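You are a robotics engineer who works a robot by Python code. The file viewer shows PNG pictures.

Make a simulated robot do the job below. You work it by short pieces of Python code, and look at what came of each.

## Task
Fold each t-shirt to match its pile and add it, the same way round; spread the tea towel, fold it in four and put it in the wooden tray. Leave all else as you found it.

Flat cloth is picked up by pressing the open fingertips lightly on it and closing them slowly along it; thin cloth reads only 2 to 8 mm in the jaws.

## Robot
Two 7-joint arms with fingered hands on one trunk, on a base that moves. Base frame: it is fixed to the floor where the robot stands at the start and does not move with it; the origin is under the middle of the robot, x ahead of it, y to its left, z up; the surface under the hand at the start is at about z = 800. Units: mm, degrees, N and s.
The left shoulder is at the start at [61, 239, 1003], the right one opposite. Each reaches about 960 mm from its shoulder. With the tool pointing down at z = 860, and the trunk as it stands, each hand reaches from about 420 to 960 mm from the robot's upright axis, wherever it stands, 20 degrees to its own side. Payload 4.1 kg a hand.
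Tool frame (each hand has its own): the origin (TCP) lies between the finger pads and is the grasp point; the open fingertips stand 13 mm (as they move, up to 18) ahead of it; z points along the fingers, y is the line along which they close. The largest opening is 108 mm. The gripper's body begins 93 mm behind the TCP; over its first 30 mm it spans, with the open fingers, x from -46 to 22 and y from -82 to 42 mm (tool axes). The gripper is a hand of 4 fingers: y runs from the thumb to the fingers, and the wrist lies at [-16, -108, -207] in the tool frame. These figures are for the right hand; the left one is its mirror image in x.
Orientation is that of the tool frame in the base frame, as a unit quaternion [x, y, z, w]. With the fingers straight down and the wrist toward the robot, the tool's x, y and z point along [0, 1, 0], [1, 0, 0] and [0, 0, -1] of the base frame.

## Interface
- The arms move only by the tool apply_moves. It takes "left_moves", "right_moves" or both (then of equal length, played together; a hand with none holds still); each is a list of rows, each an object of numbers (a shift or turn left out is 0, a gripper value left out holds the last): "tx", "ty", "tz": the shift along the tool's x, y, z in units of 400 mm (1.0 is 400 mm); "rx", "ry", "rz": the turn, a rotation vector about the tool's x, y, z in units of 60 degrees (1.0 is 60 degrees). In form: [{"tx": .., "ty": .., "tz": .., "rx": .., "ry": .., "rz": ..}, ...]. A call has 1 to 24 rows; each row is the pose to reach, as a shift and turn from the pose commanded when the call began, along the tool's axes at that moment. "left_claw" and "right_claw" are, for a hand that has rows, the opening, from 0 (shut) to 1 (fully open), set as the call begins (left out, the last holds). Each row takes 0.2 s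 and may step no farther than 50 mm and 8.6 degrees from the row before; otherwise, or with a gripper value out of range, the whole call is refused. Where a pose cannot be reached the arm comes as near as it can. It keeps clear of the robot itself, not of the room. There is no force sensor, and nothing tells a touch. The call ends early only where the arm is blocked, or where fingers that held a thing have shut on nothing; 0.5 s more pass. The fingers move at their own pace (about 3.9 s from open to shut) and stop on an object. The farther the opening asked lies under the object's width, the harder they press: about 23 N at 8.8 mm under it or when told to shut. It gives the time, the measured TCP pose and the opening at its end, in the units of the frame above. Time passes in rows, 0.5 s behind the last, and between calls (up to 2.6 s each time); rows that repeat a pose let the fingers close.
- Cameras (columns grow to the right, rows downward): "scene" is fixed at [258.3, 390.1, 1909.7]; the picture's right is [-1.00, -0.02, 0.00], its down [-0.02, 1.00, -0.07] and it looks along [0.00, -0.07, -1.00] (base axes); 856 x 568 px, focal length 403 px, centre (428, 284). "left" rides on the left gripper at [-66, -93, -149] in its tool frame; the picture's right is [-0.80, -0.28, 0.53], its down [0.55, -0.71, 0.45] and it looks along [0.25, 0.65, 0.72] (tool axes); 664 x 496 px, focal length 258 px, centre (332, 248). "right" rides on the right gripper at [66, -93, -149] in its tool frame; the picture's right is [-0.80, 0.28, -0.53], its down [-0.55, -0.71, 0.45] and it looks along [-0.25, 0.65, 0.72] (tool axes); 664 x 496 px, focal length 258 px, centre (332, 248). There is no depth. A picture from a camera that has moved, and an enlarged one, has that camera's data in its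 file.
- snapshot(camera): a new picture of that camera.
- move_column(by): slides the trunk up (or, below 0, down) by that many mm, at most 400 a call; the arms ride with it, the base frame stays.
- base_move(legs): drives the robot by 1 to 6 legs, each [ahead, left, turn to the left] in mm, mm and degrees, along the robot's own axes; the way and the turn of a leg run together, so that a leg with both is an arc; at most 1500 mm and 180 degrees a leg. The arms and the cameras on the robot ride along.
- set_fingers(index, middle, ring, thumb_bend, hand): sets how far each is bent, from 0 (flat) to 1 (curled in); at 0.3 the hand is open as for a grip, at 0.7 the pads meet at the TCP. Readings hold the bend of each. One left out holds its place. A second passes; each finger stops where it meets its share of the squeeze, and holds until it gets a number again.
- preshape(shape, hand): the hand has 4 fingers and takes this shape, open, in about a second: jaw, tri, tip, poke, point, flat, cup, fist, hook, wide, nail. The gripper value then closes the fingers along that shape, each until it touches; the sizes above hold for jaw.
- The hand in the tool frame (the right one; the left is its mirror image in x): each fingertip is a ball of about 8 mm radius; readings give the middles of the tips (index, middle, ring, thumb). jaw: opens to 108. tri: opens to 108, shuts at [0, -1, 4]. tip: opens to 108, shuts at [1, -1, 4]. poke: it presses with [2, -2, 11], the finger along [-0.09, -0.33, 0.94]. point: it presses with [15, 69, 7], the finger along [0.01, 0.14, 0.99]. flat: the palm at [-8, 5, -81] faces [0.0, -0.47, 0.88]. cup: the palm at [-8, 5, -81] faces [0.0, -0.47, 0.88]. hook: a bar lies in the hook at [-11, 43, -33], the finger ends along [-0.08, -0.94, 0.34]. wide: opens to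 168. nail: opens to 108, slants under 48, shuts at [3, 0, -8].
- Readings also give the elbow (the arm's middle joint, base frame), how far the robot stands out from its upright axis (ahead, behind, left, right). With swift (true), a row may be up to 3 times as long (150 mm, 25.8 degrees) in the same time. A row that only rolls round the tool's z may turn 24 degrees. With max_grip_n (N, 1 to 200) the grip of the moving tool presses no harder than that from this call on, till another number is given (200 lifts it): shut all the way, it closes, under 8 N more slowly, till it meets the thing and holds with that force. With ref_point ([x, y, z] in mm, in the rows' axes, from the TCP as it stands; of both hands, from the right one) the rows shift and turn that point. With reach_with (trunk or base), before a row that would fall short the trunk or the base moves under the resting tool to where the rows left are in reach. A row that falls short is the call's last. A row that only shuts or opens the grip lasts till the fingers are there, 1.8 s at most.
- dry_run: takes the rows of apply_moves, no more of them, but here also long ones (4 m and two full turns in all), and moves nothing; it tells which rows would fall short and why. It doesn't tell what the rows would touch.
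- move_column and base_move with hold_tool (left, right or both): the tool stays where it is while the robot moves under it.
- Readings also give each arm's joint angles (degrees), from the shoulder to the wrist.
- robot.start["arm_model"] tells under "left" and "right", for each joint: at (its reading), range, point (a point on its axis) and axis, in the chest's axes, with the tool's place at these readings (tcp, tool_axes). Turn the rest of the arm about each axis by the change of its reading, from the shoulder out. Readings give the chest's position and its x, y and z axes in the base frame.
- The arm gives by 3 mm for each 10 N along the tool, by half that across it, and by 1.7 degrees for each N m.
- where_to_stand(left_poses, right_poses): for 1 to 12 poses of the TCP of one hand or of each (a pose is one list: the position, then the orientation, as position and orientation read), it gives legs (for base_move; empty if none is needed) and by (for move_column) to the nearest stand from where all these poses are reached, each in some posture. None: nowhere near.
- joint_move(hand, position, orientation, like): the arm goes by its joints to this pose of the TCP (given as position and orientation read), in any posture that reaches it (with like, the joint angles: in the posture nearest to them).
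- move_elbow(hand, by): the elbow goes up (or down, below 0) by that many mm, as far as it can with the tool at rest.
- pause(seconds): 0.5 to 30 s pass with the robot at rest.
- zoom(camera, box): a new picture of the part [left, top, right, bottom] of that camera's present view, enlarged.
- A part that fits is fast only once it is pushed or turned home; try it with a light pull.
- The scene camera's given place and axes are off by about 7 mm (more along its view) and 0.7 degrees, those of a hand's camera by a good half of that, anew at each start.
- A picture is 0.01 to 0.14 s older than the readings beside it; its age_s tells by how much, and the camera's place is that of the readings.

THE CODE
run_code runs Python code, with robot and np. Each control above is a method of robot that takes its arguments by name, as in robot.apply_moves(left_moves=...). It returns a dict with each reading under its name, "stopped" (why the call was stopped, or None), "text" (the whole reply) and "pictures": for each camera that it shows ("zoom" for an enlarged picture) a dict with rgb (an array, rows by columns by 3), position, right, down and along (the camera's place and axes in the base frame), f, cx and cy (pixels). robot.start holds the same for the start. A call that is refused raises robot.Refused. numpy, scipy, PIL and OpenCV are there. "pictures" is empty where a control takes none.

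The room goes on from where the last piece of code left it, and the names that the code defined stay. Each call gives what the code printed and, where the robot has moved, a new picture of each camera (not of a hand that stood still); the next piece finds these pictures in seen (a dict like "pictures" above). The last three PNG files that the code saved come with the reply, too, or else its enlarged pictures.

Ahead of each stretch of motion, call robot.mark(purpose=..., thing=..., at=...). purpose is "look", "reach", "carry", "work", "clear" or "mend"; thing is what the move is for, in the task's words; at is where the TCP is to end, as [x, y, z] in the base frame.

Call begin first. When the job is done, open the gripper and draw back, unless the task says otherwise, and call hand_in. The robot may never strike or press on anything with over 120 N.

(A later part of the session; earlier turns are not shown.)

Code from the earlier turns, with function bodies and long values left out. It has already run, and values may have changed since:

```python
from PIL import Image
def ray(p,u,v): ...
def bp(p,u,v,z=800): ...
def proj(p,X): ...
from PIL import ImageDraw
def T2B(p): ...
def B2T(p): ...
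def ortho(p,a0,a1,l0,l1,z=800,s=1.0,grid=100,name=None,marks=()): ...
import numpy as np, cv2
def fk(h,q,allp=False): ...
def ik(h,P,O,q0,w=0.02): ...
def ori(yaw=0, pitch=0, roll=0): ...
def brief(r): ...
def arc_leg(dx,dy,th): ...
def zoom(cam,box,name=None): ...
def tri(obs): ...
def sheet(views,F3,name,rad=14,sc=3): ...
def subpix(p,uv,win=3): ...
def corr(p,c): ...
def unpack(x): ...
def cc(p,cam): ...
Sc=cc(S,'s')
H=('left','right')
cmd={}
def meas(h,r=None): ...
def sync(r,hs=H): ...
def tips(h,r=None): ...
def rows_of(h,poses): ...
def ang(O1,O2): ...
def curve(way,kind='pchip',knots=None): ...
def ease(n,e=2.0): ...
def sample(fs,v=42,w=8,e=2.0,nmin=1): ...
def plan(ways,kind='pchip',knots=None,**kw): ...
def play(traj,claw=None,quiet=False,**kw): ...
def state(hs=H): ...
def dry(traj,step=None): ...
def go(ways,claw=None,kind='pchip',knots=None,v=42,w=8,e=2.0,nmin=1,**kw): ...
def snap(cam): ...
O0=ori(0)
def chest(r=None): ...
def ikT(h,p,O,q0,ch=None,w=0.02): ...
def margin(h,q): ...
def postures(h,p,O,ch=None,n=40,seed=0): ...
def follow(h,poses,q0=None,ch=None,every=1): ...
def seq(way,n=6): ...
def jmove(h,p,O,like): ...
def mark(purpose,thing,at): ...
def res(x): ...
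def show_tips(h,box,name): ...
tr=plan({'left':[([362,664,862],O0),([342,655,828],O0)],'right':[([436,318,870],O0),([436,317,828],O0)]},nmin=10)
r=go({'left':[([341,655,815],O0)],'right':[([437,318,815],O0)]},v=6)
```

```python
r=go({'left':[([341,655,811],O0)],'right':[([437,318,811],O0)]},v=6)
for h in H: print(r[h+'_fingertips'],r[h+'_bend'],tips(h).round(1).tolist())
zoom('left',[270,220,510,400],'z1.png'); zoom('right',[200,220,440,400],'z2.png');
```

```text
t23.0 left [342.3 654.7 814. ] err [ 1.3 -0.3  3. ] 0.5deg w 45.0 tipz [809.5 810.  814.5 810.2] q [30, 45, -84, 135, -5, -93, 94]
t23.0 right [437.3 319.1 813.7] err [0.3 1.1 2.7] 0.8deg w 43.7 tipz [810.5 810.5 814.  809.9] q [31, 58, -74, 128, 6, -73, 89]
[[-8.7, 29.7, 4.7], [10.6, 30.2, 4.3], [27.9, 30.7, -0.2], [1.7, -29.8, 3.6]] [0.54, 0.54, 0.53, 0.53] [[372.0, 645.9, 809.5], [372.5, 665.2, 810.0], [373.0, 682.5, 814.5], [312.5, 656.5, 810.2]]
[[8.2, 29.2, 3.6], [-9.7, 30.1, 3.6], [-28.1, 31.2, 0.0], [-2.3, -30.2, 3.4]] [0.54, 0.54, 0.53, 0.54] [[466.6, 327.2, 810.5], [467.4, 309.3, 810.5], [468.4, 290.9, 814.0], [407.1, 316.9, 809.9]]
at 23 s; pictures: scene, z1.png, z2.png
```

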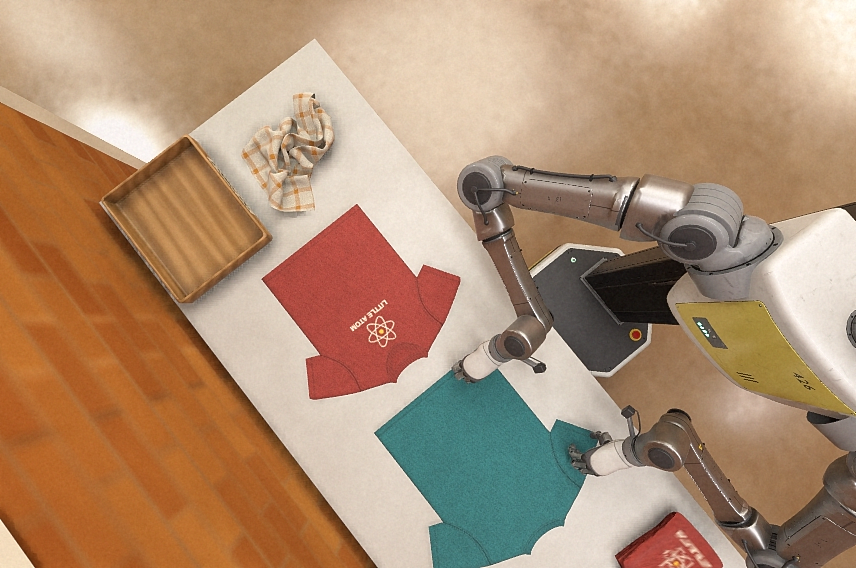

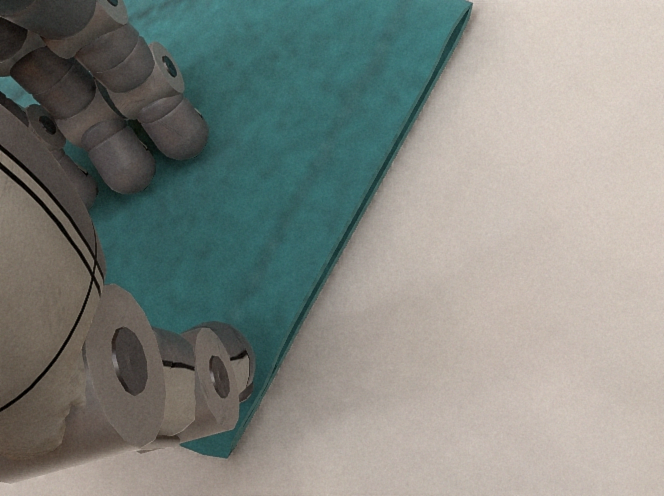

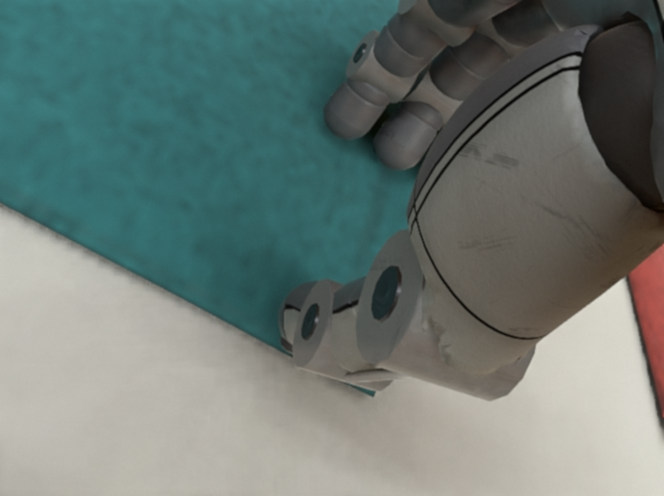

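```python
mark('work','teal t-shirt',[359,655,812.5])
def pinch(spec,z=812.5,n=8,extra=2,**kw):
    # spec: hand -> shift (da,dl) during closing
    tr={}
    for h,d in spec.items():
        p,O=cmd[h]; zz=z[h] if isinstance(z,dict) else z
        tr[h]=[(np.array([p[0]+d[0]*min(1,(i+1)/n),p[1]+d[1]*min(1,(i+1)/n),zz]),O) for i in range(n+extra)]
    return play(tr,claw={h:0 for h in spec},**kw)
r=pinch({'left':(18,0),'right':(18,0)})
for h in H: print(r[h+'_fingertips'],r[h+'_bend'],tips(h).round(1).tolist())
zoom('left',[270,220,510,400],'z1.png'); zoom('right',[200,220,440,400],'z2.png');
```

```text
t25.5 left [359.9 654.6 814.5] err [ 0.9 -0.4  2. ] 0.5deg w 0.0 tipz [810.2 810.6 814.4 811.5] q [31, 45, -82, 134, -2, -91, 93]
t25.5 right [455.1 319.  814.8] err [0.1 1.  2.3] 0.5deg w 0.0 tipz [810.6 809.6 814.3 809.9] q [33, 58, -73, 125, 8, -72, 87]
[[-10.3, 0.4, 4.3], [10.6, 1.9, 3.9], [27.2, 0.9, 0.2], [-0.4, -10.4, 2.9]] [0.7, 0.71, 0.71, 0.68] [[360.4, 644.3, 810.2], [361.8, 665.2, 810.6], [360.8, 681.8, 814.4], [349.5, 654.2, 811.5]]
[[9.9, 0.8, 4.2], [-8.6, 3.5, 5.2], [-26.6, 1.4, 0.5], [-0.2, -12.7, 4.8]] [0.7, 0.71, 0.71, 0.7] [[456.0, 328.9, 810.6], [458.6, 310.4, 809.6], [456.4, 292.4, 814.3], [442.5, 318.8, 809.9]]
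at 26 s; pictures: scene, right, left, z1.png, z2.png
```

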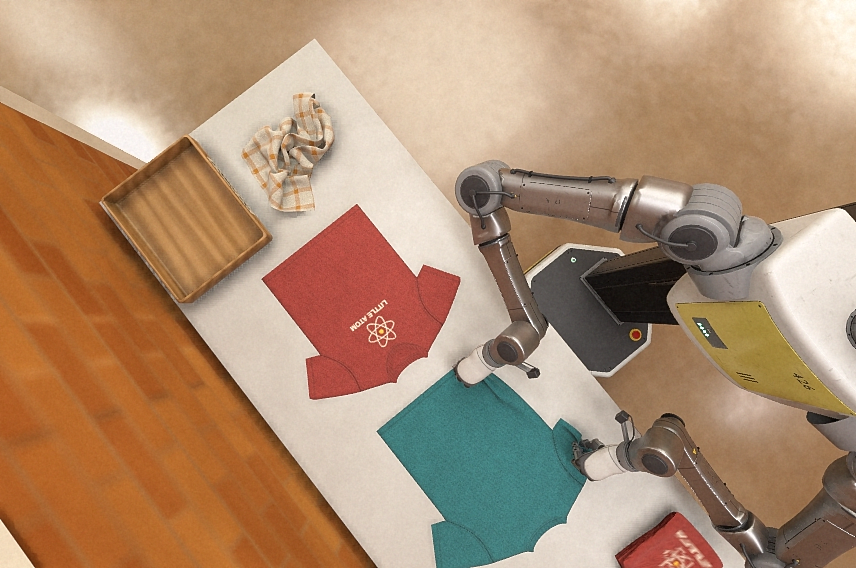

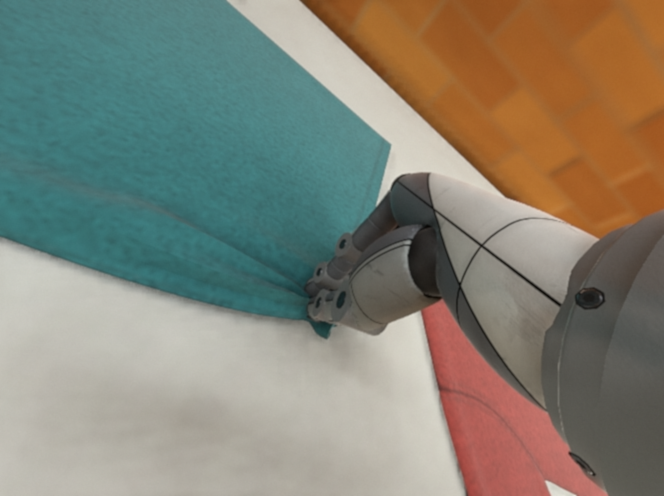

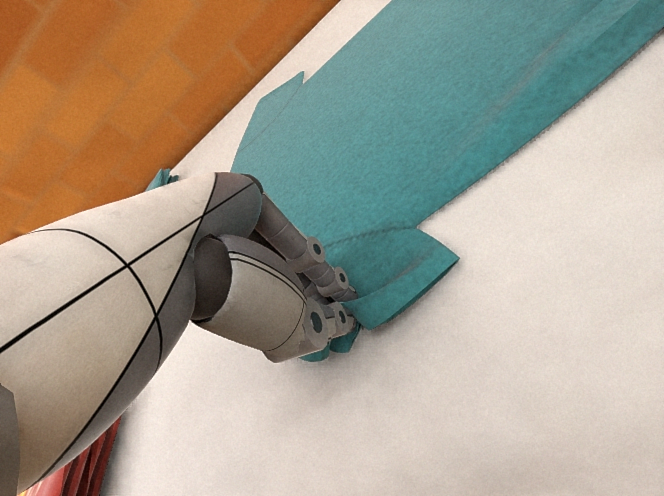

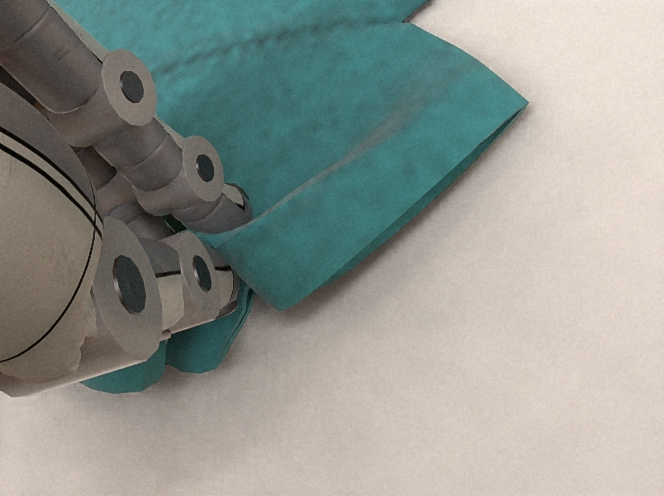

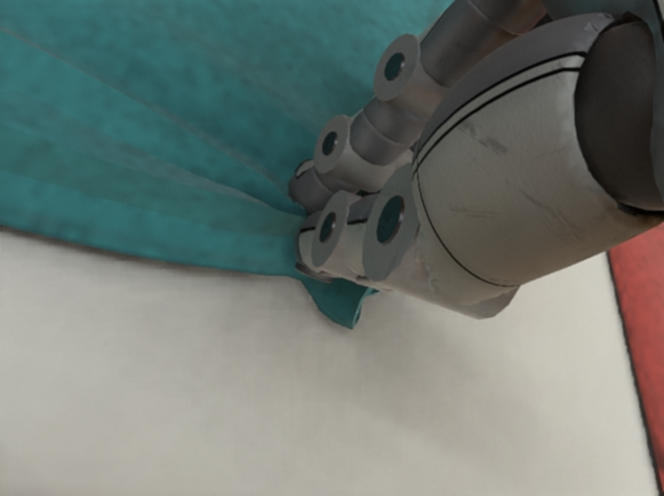

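```python
mark('work','teal t-shirt',[470,655,915])
r=go({'left':[([378,655,860],ori(0,-5)),([420,655,900],ori(0,-12)),([470,655,915],ori(0,-20))],'right':[([458,318,828],ori(0,-5)),([466,318,840],ori(0,-12)),([480,318,848],ori(0,-20))]},kind='spline',v=28)
for h in H: print(r[h+'_fingertips'],r[h+'_bend'])
zoom('left',[240,180,560,420],'z1.png'); zoom('right',[120,180,440,420],'z2.png');zoom('scene',[350,330,650,530],'z3.png');
```

```text
t27.8 left [470.  654.5 916.1] err [-0.  -0.5  1.1] 0.1deg w 0.0 tipz [911.4 911.5 915.6 916.9] q [51, 46, -62, 124, 50, -93, 80]
t27.8 right [479.6 318.6 848.7] err [-0.4  0.6  0.7] 0.5deg w 0.0 tipz [843.7 845.7 847.7 848. ] q [47, 58, -69, 120, 46, -76, 76]
[[-9.8, 2.7, 4.0], [11.6, 1.3, 4.4], [27.2, 0.9, 0.2], [-0.4, -10.4, 2.9]] [0.7, 0.71, 0.72, 0.69]
[[9.6, 2.5, 4.4], [-10.7, 2.1, 2.4], [-26.6, 1.4, 0.5], [1.4, -9.1, 4.0]] [0.69, 0.71, 0.71, 0.7]
at 28 s; pictures: scene, right, left, z1.png, z2.png, z3.png
```

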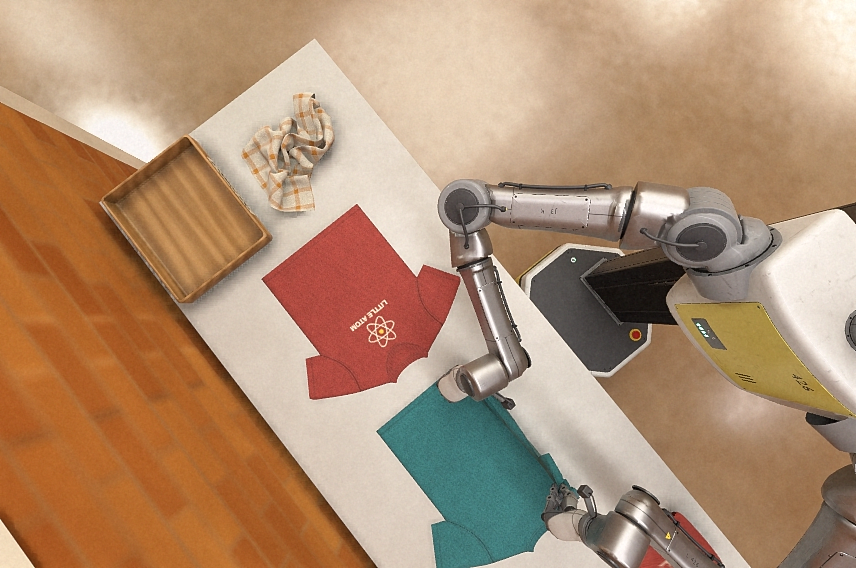

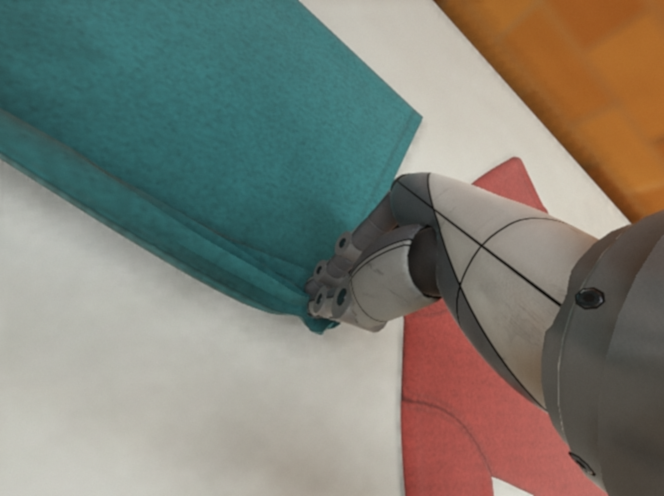

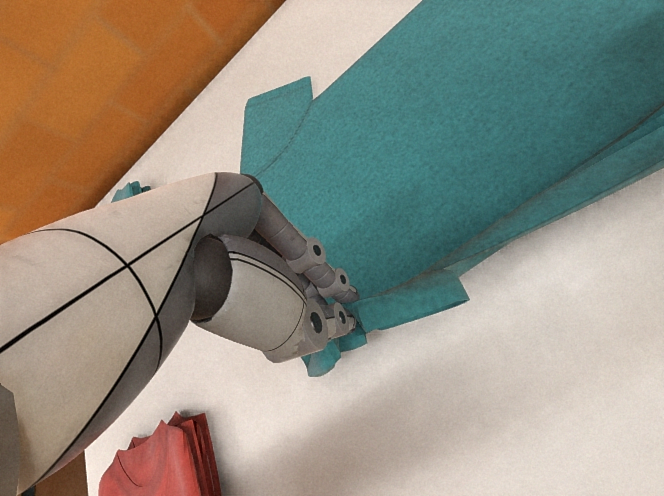

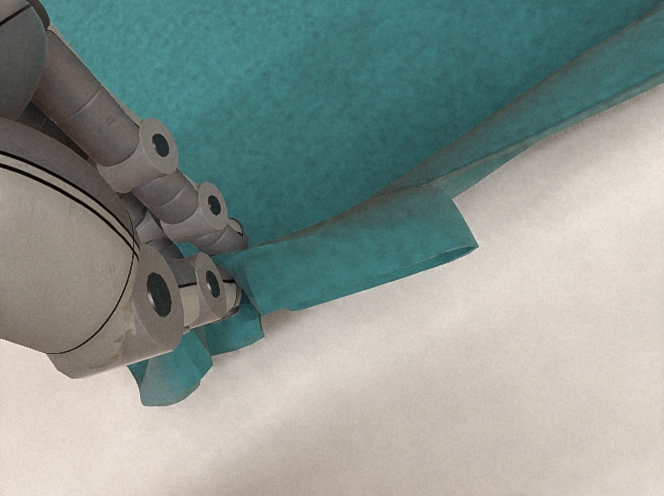

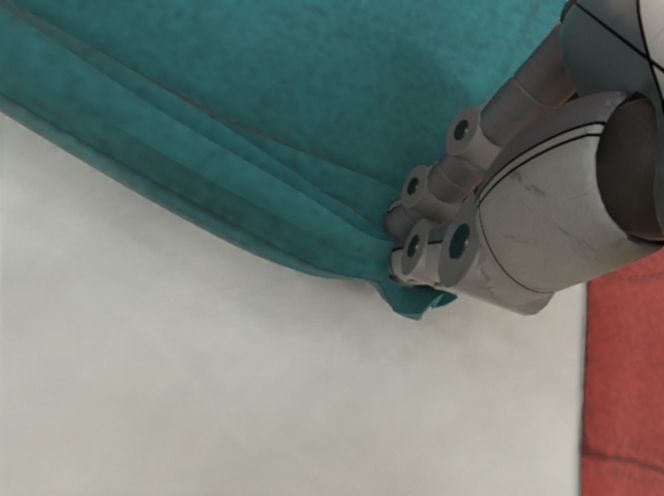

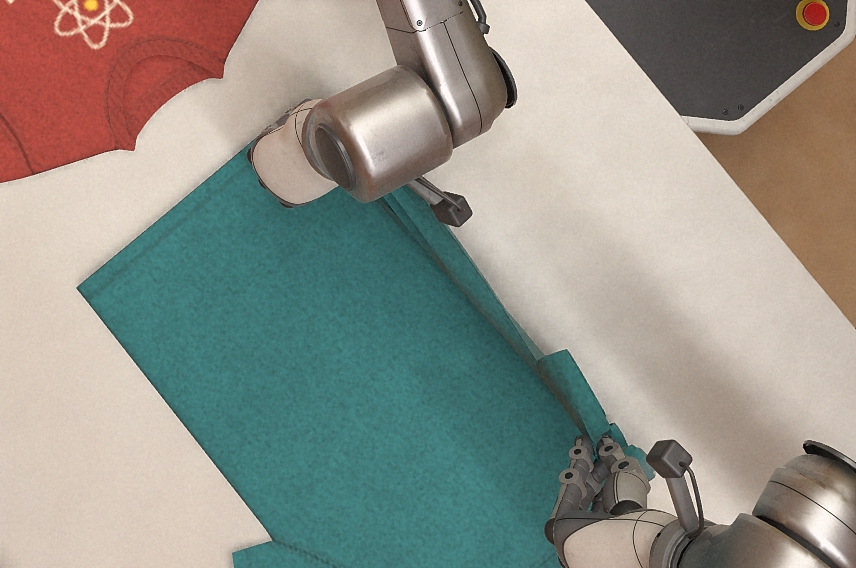

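```python
mark('work','teal t-shirt',[594,655,840])
tr=plan({'left':[([530,655,900],ori(0,-28)),([575,655,865],ori(0,-36)),([594,655,840],ori(0,-40))],'right':[([492,318,846],ori(0,-28)),([501,318,841],ori(0,-36)),([506,318,836],ori(0,-40))]},kind='spline',v=28)
r=play(tr)
def look(a0=380,a1=900,l0=220,l1=860,z=806,s=1.4,name='o1.png',marks=()):
    c=T2B(np.array([[a0,l0,z],[a0,l1,z],[a1,l0,z],[a1,l1,z]])); uv=proj(Sc,c)
    box=[max(0,uv[:,0].min()),max(0,uv[:,1].min()),min(856,uv[:,0].max()),min(568,uv[:,1].max())]
    p=cc(zoom('scene',box),'s'); return p,ortho(p,a0,a1,l0,l1,z=z,s=s,grid=50,name=name,marks=marks)
look()
zoom('left',[240,180,560,420],'z1.png'); zoom('right',[120,180,440,420],'z2.png');
```

```text
t30.1 left [595.  655.3 840.3] err [1.  0.3 0.3] 0.3deg w 0.0 tipz [836.4 836.1 839.6 844.7] q [61, 29, -62, 72, 69, -87, 51]
t30.1 right [506.  318.8 836.9] err [-0.   0.8  0.9] 0.5deg w 0.0 tipz [831.5 833.6 835.4 838.6] q [55, 50, -69, 100, 73, -81, 60]
at 31 s; pictures: scene, right, left, o1.png, z1.png, z2.png
```

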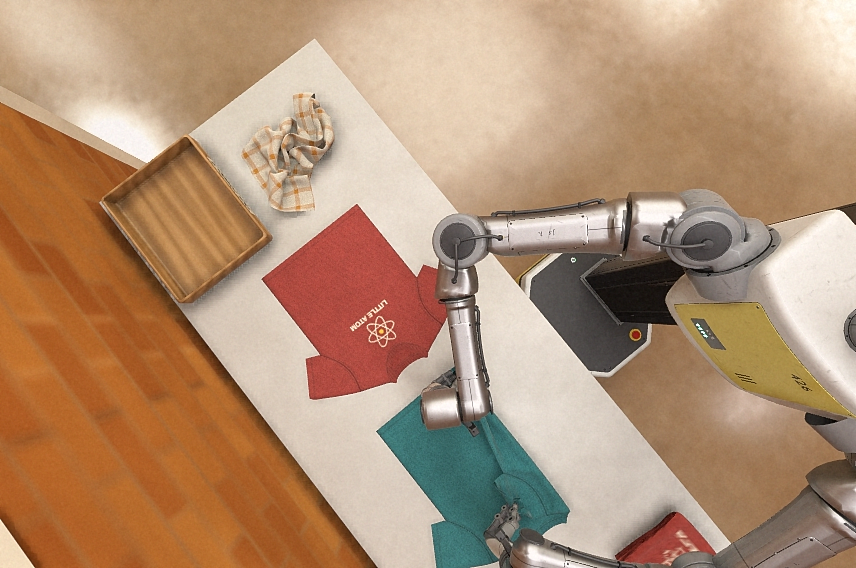

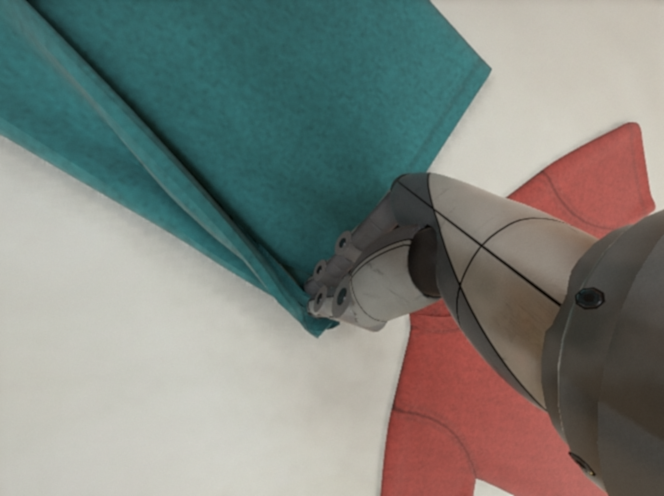

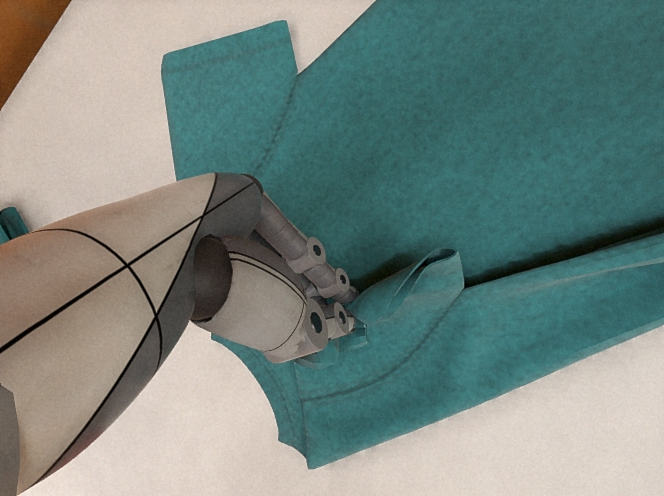

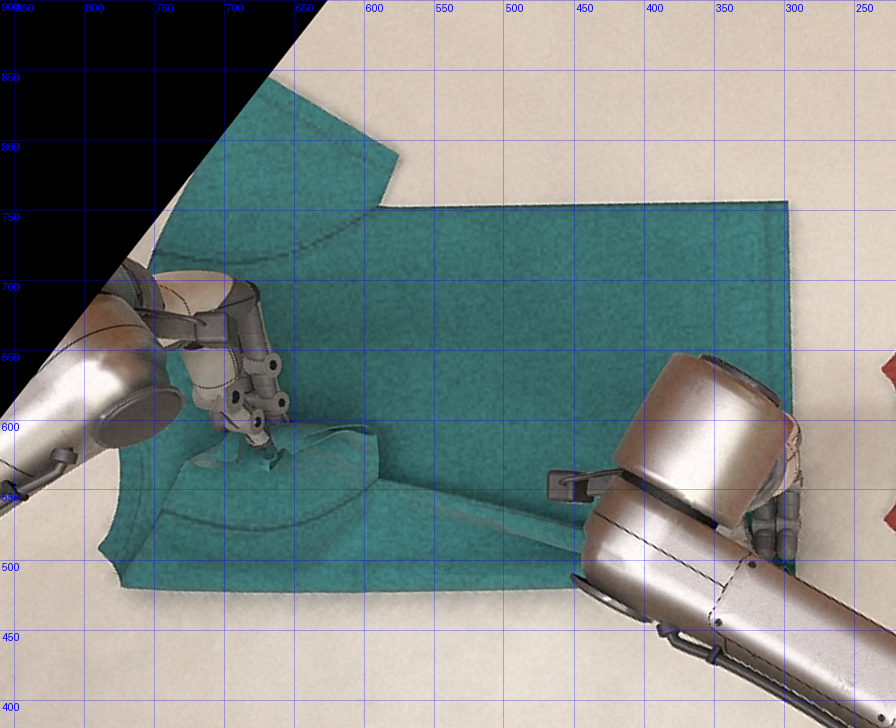

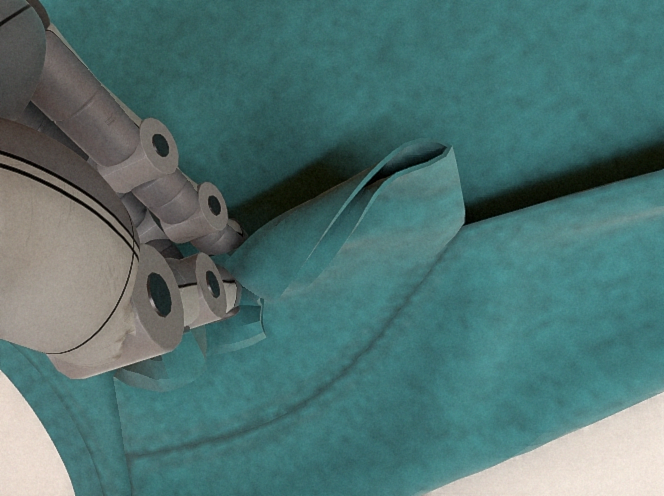

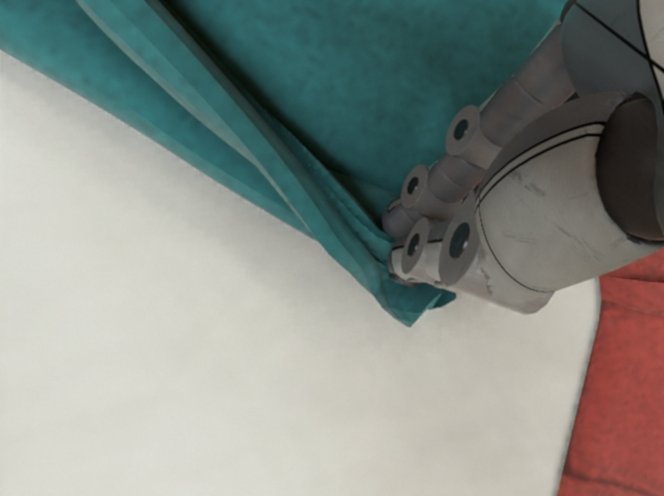

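```python
mark('clear','teal t-shirt',[760,665,890])
tr={}
for h,w in {'left':[([630,655,846],ori(0,-38)),([680,660,870],ori(0,-25)),([760,665,890],ori(0,-5))],'right':[([540,318,842],ori(0,-38)),([590,319,865],ori(0,-25)),([680,322,890],ori(0,-5))]}.items():
    p,O=cmd[h]; tr[h]=w
t=plan(tr,kind='spline',v=25,e=3)
t={h:[(cmd[h][0]+np.array([1,0,1.])*k,cmd[h][1]) for k in (0,1,2)]+[(p+np.array([2,0,2.])*(1-i/len(ps)),O) for i,(p,O) in enumerate(ps)] for h,ps in t.items()}
r=play(t,claw={'left':40,'right':40})
look()
zoom('left',[240,180,660,495],'z1.png'); zoom('right',[0,180,420,495],'z2.png');
```

```text
t35.0 left [761.  665.5 891.2] err [0.8 0.5 1. ] 0.4deg w 39.8 tipz [884.9 885.3 888.8 890.4] q [65, 28, -65, 64, 45, -62, 54]
t35.0 right [680.3 322.1 891.4] err [0.1 0.1 1.2] 0.4deg w 41.1 tipz [885.1 884.7 888.1 890.1] q [58, 47, -68, 92, 43, -64, 65]
at 35 s; pictures: scene, right, left, o1.png, z1.png, z2.png
```

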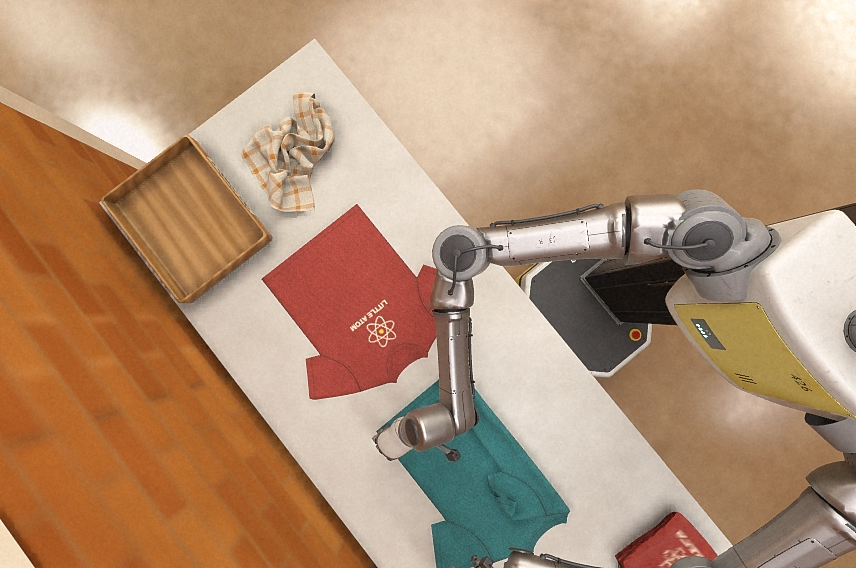

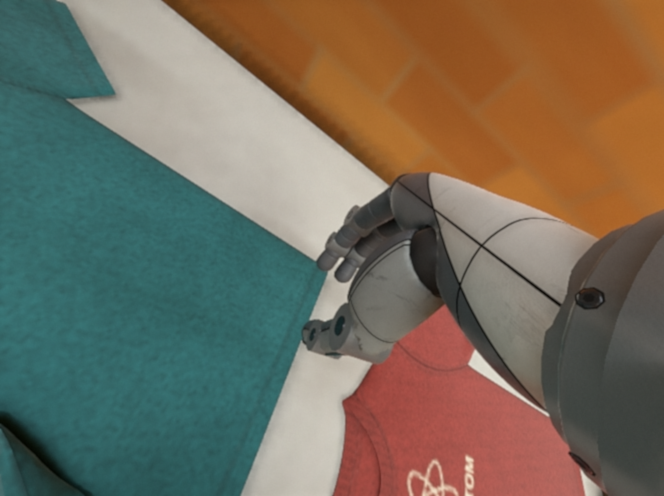

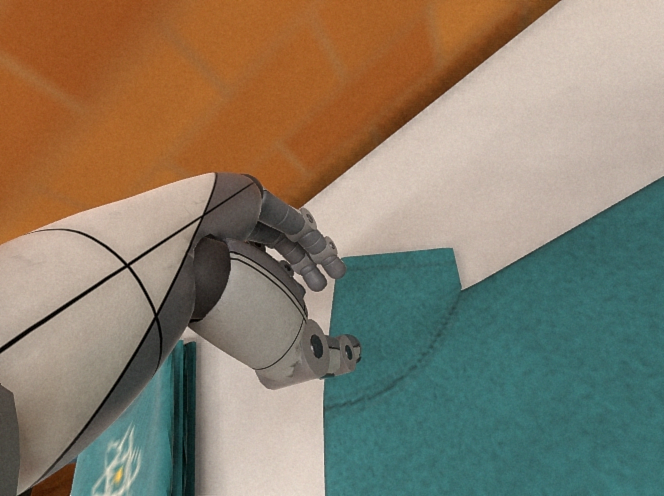

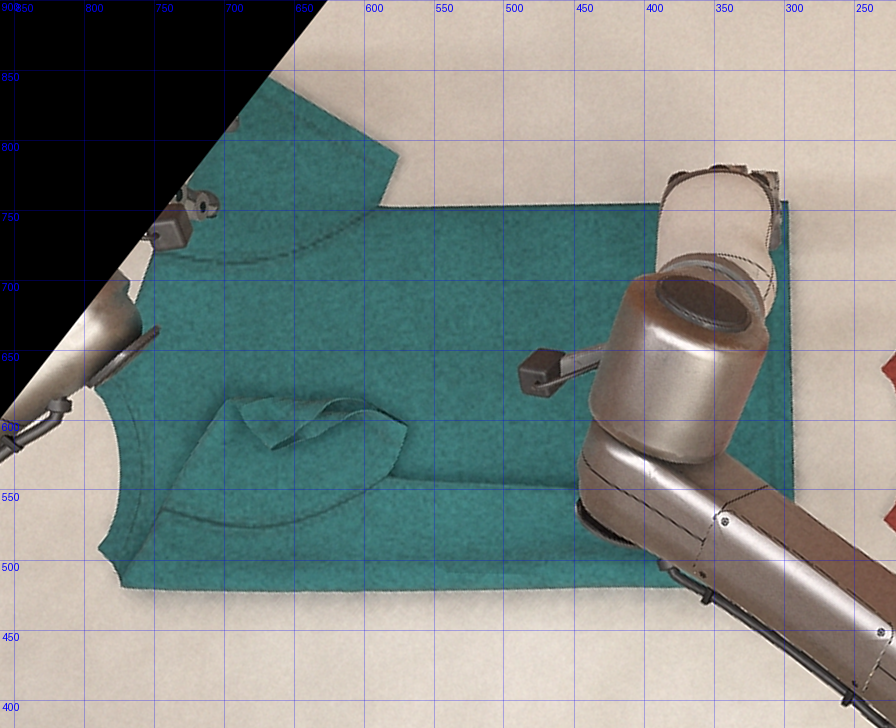

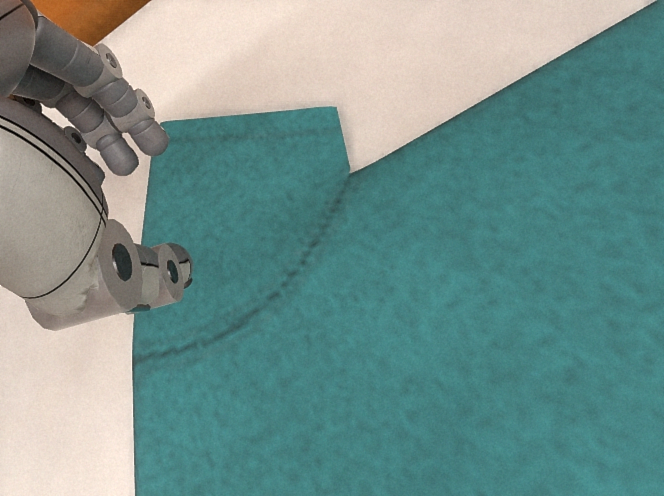

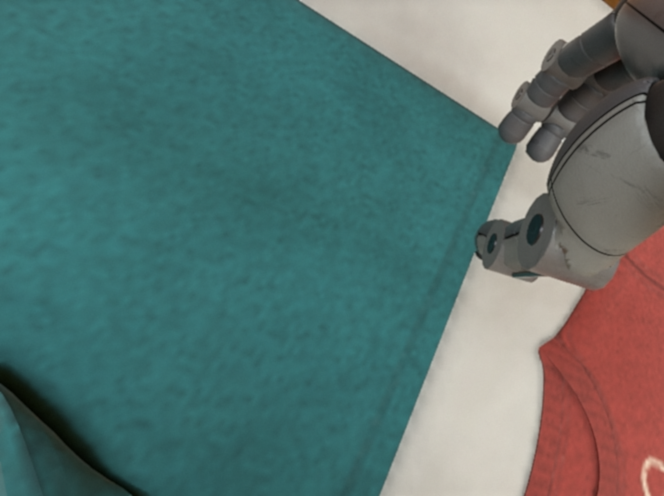

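```python
zoom('scene',[470,455,580,535],'z1.png'); zoom('scene',[400,360,520,450],'z2.png');
```

```text
at 35 s; pictures: z1.png, z2.png
```

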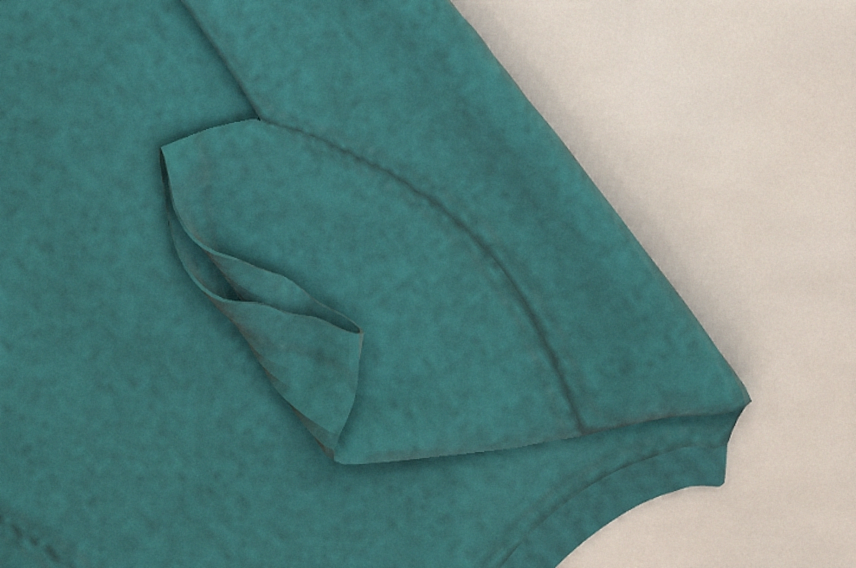

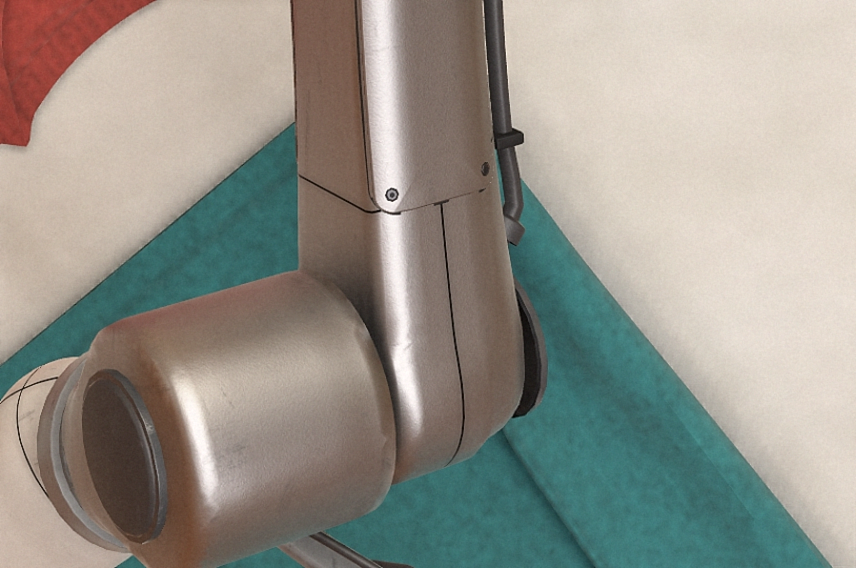

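```python
pl=snap('left'); pr=snap('right')
print('far sleeve tip',B2T(bp(pl,343,257,805)).round(),'cuff',B2T(bp(pl,453,248,805)).round(),'hem',B2T(bp(pr,326,270,805)).round())
mark('mend','teal t-shirt',[652,656,830])
go({'left':[([640,660,875],ori(0,-8)),([545,656,852],ori(0,-10)),([527,656,831],ori(0,-10)),([560,656,830],ori(0,-10)),([652,656,829],ori(0,-10))]},v=28,knots=[0,120,220,270,320,450])
mark('reach','teal t-shirt',[806,665,824])
go({'left':[([700,660,850],ori(0,-6)),([780,665,845],O0),([806,665,824],O0)],'right':[([705,322,870],ori(0,-3)),([722,322,845],O0),([724,322,824],O0)]},claw={'left':32,'right':32},v=35)
look()
zoom('left',[240,180,560,420],'z1.png'); zoom('right',[120,180,440,420],'z2.png');
```

```text
far sleeve tip [849. 674. 805.] cuff [790. 576. 805.] hem [754. 300. 805.]
t39.5 left [653.2 656.1 829.9] err [1.2 0.1 0.9] 0.2deg w 39.8 tipz [821.1 821.5 824.9 831.6] q [55, 34, -66, 85, 39, -69, 65]
t42.0 left [807.1 666.3 826.3] err [1.1 1.3 2.3] 0.3deg w 33.8 tipz [822.6 822.4 826.1 823. ] q [65, 16, -68, 38, 45, -44, 47]
t42.0 right [724.  322.2 825.4] err [0.  0.2 1.4] 0.2deg w 32.2 tipz [821.  821.  825.1 823.2] q [55, 40, -70, 76, 35, -52, 64]
at 42 s; pictures: scene, right, left, o1.png, z1.png, z2.png
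```

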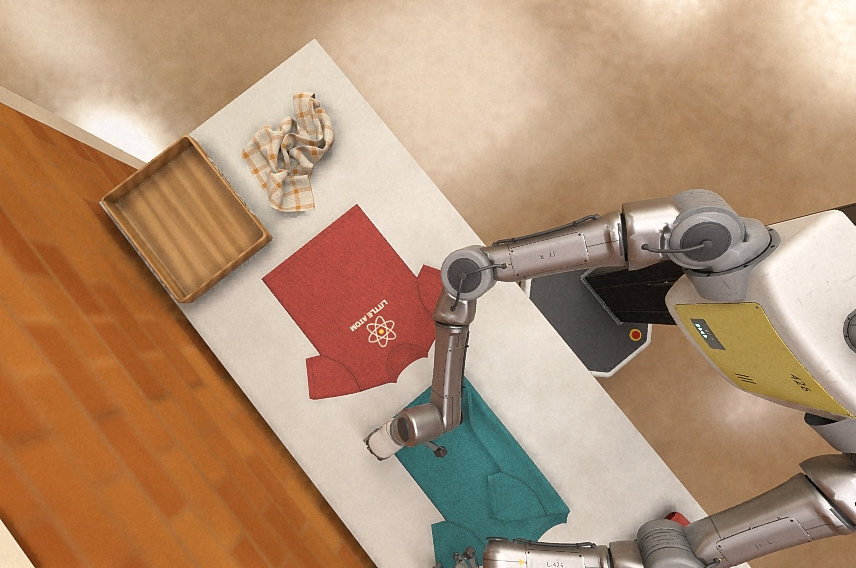

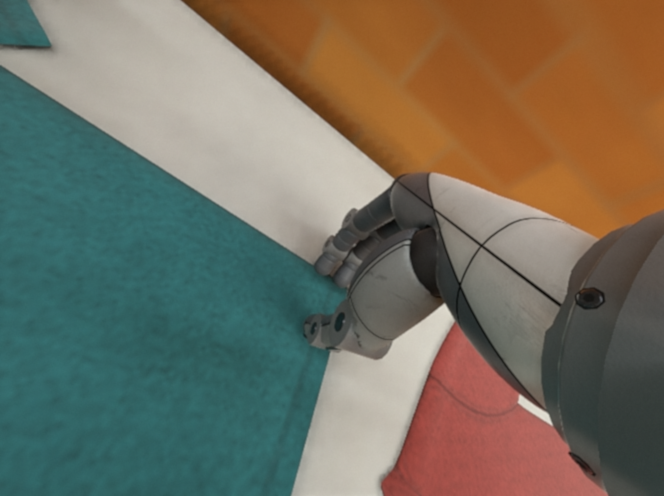

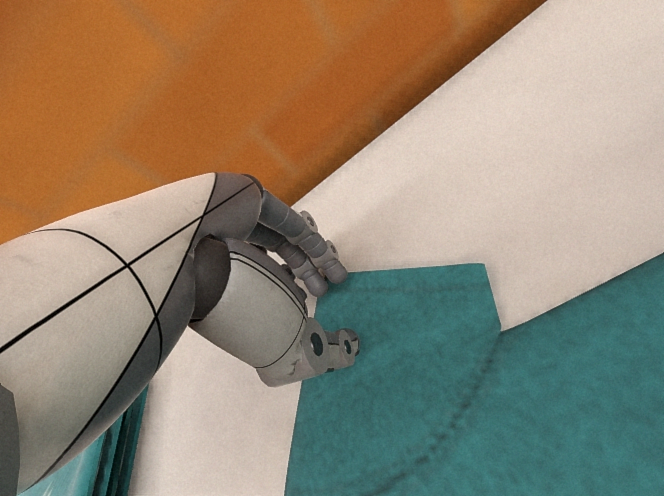

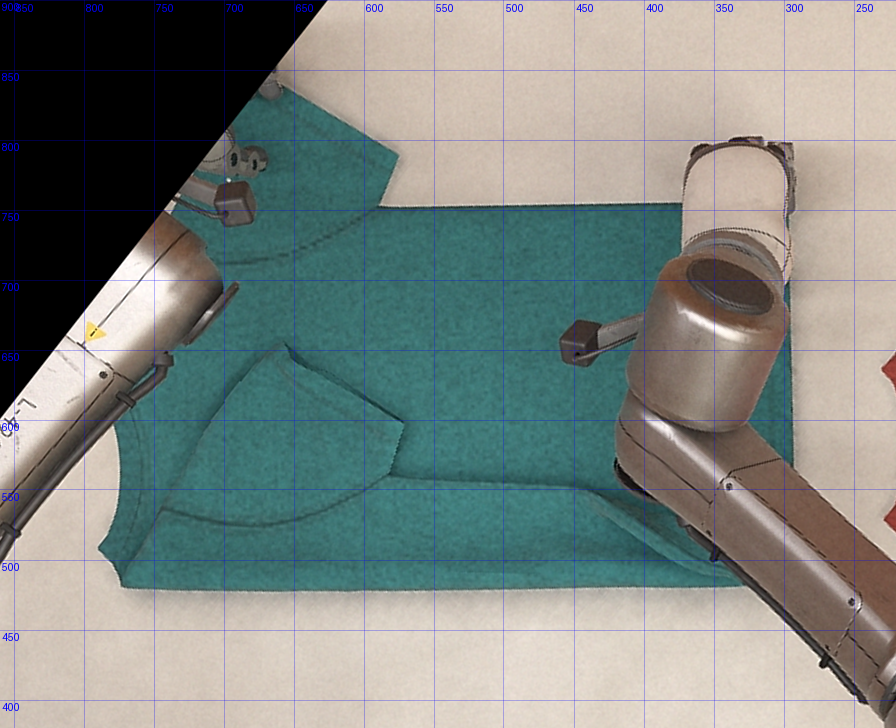

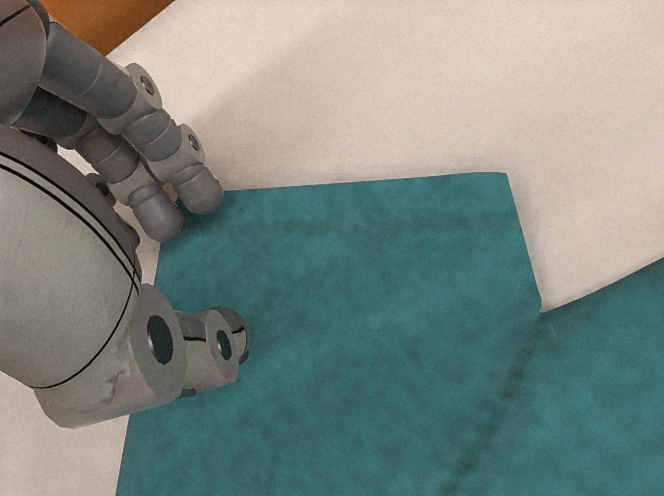

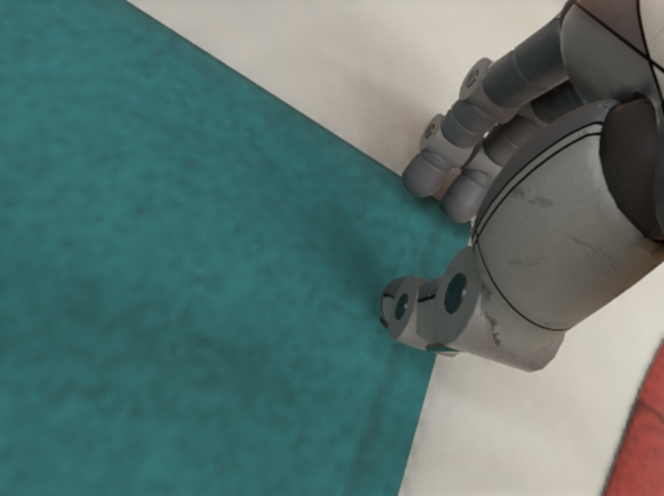

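```python
mark('work','teal t-shirt',[793,665,811])
go({'left':[([805,664,810],O0)],'right':[([723,323,811],O0)]},v=6)
r=pinch({'left':(-14,0),'right':(-14,0)},z={'left':810,'right':811},n=5,extra=3)
for h in H: print(r[h+'_fingertips'],r[h+'_bend'],tips(h).round(1).tolist())
zoom('left',[240,180,560,420],'z1.png'); zoom('right',[120,180,440,420],'z2.png');
```

```text
t43.3 left [806.8 664.9 814.5] err [1.8 0.9 4.5] 0.2deg w 32.8 tipz [810.9 810.6 814.6 811.5] q [65, 14, -68, 33, 46, -42, 46]
t43.3 right [723.1 323.1 814. ] err [0.1 0.1 3. ] 0.2deg w 32.5 tipz [809.6 809.6 813.7 811.8] q [54, 39, -70, 75, 34, -51, 64]
t45.5 left [790.4 664.5 814.1] err [-0.6  0.5  4.1] 0.3deg w 4.7 tipz [809.6 810.7 814.5 815.7] q [62, 19, -67, 45, 40, -46, 52]
t45.5 right [708.7 322.9 814.6] err [-0.3 -0.1  3.6] 0.2deg w 0.0 tipz [809.8 809.4 814.2 810.5] q [53, 40, -70, 79, 32, -53, 66]
[[-9.4, 9.9, 4.5], [10.4, 8.1, 3.4], [26.9, 6.5, -0.3], [-2.6, 0.3, -1.6]] [0.68, 0.7, 0.71, 0.71] [[800.3, 655.1, 809.6], [798.6, 674.9, 810.7], [797.0, 691.4, 814.5], [790.7, 661.9, 815.7]]
[[10.4, 2.6, 4.8], [-9.8, 3.7, 5.2], [-27.9, 0.0, 0.4], [1.1, -10.9, 4.1]] [0.7, 0.71, 0.72, 0.7] [[711.3, 333.3, 809.8], [712.4, 313.1, 809.4], [708.6, 295.0, 814.2], [697.8, 324.0, 810.5]]
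at 46 s; pictures: scene, right, left, z1.png, z2.png
```

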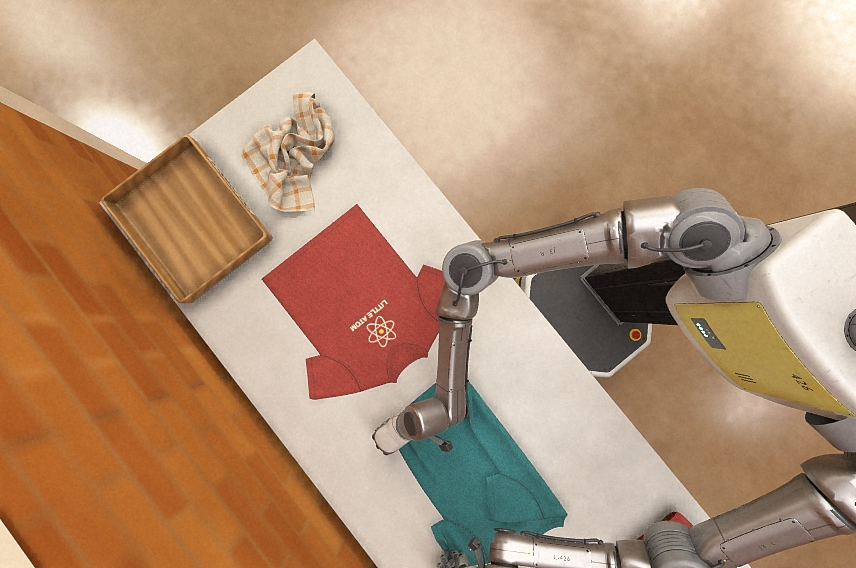

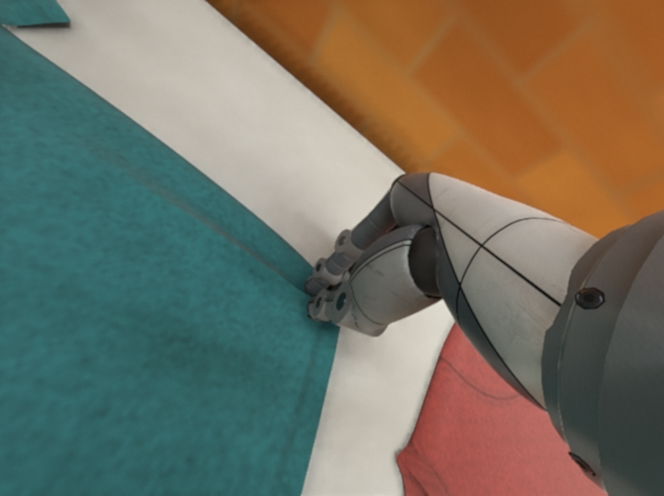

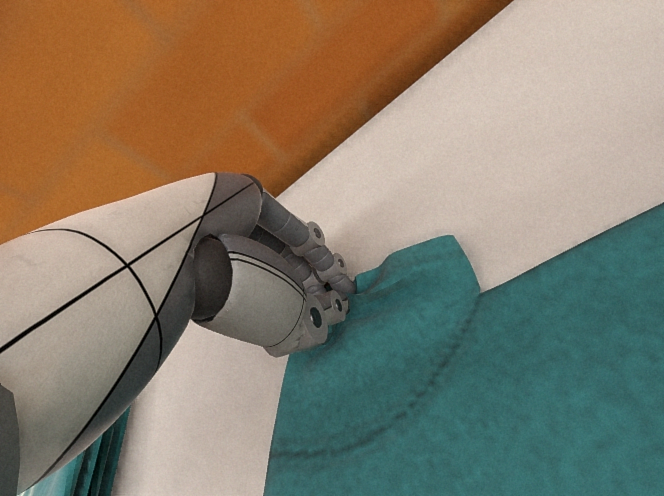

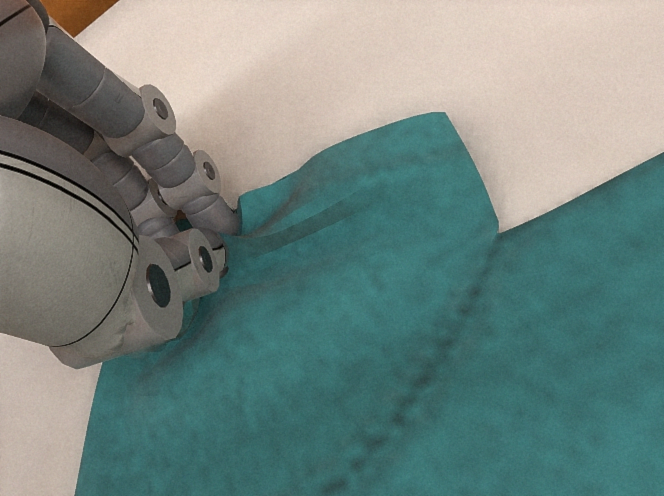

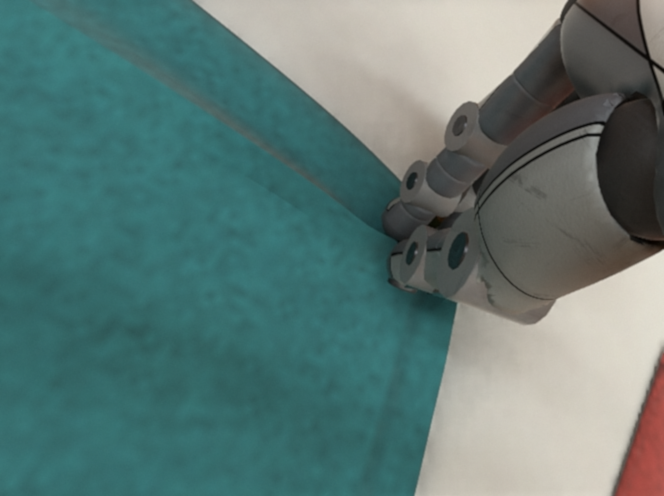

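```python
mark('work','teal t-shirt',[680,664,915])
r=go({'left':[([778,664,855],ori(0,3)),([735,664,897],ori(0,8)),([680,664,915],ori(0,12))],'right':[([705,323,828],ori(0,3)),([693,323,843],ori(0,8)),([676,323,850],ori(0,12))]},kind='spline',v=28)
for h in H: print(r[h+'_fingertips'],r[h+'_bend'])
look();zoom('left',[240,180,560,420],'z1.png'); zoom('right',[120,180,440,420],'z2.png');
```

```text
t48.6 left [680.3 663.9 915.9] err [ 0.3 -0.1  0.9] 0.4deg w 0.8 tipz [913.2 914.4 916.4 916.6] q [52, 39, -64, 97, 16, -68, 75]
t48.6 right [675.8 323.4 851.4] err [-0.2  0.4  1.4] 0.2deg w 0.0 tipz [847.9 847.5 851.  847.6] q [46, 46, -67, 94, 12, -56, 78]
[[-9.9, 10.7, 5.0], [9.9, 7.7, 3.2], [26.9, 3.3, 0.2], [-3.2, 1.5, -0.4]] [0.67, 0.7, 0.71, 0.74]
[[9.1, 3.1, 4.2], [-10.4, 4.5, 4.9], [-27.9, 0.0, 0.4], [2.4, -5.3, 2.8]] [0.7, 0.71, 0.72, 0.7]
at 49 s; pictures: scene, right, left, o1.png, z1.png, z2.png
```

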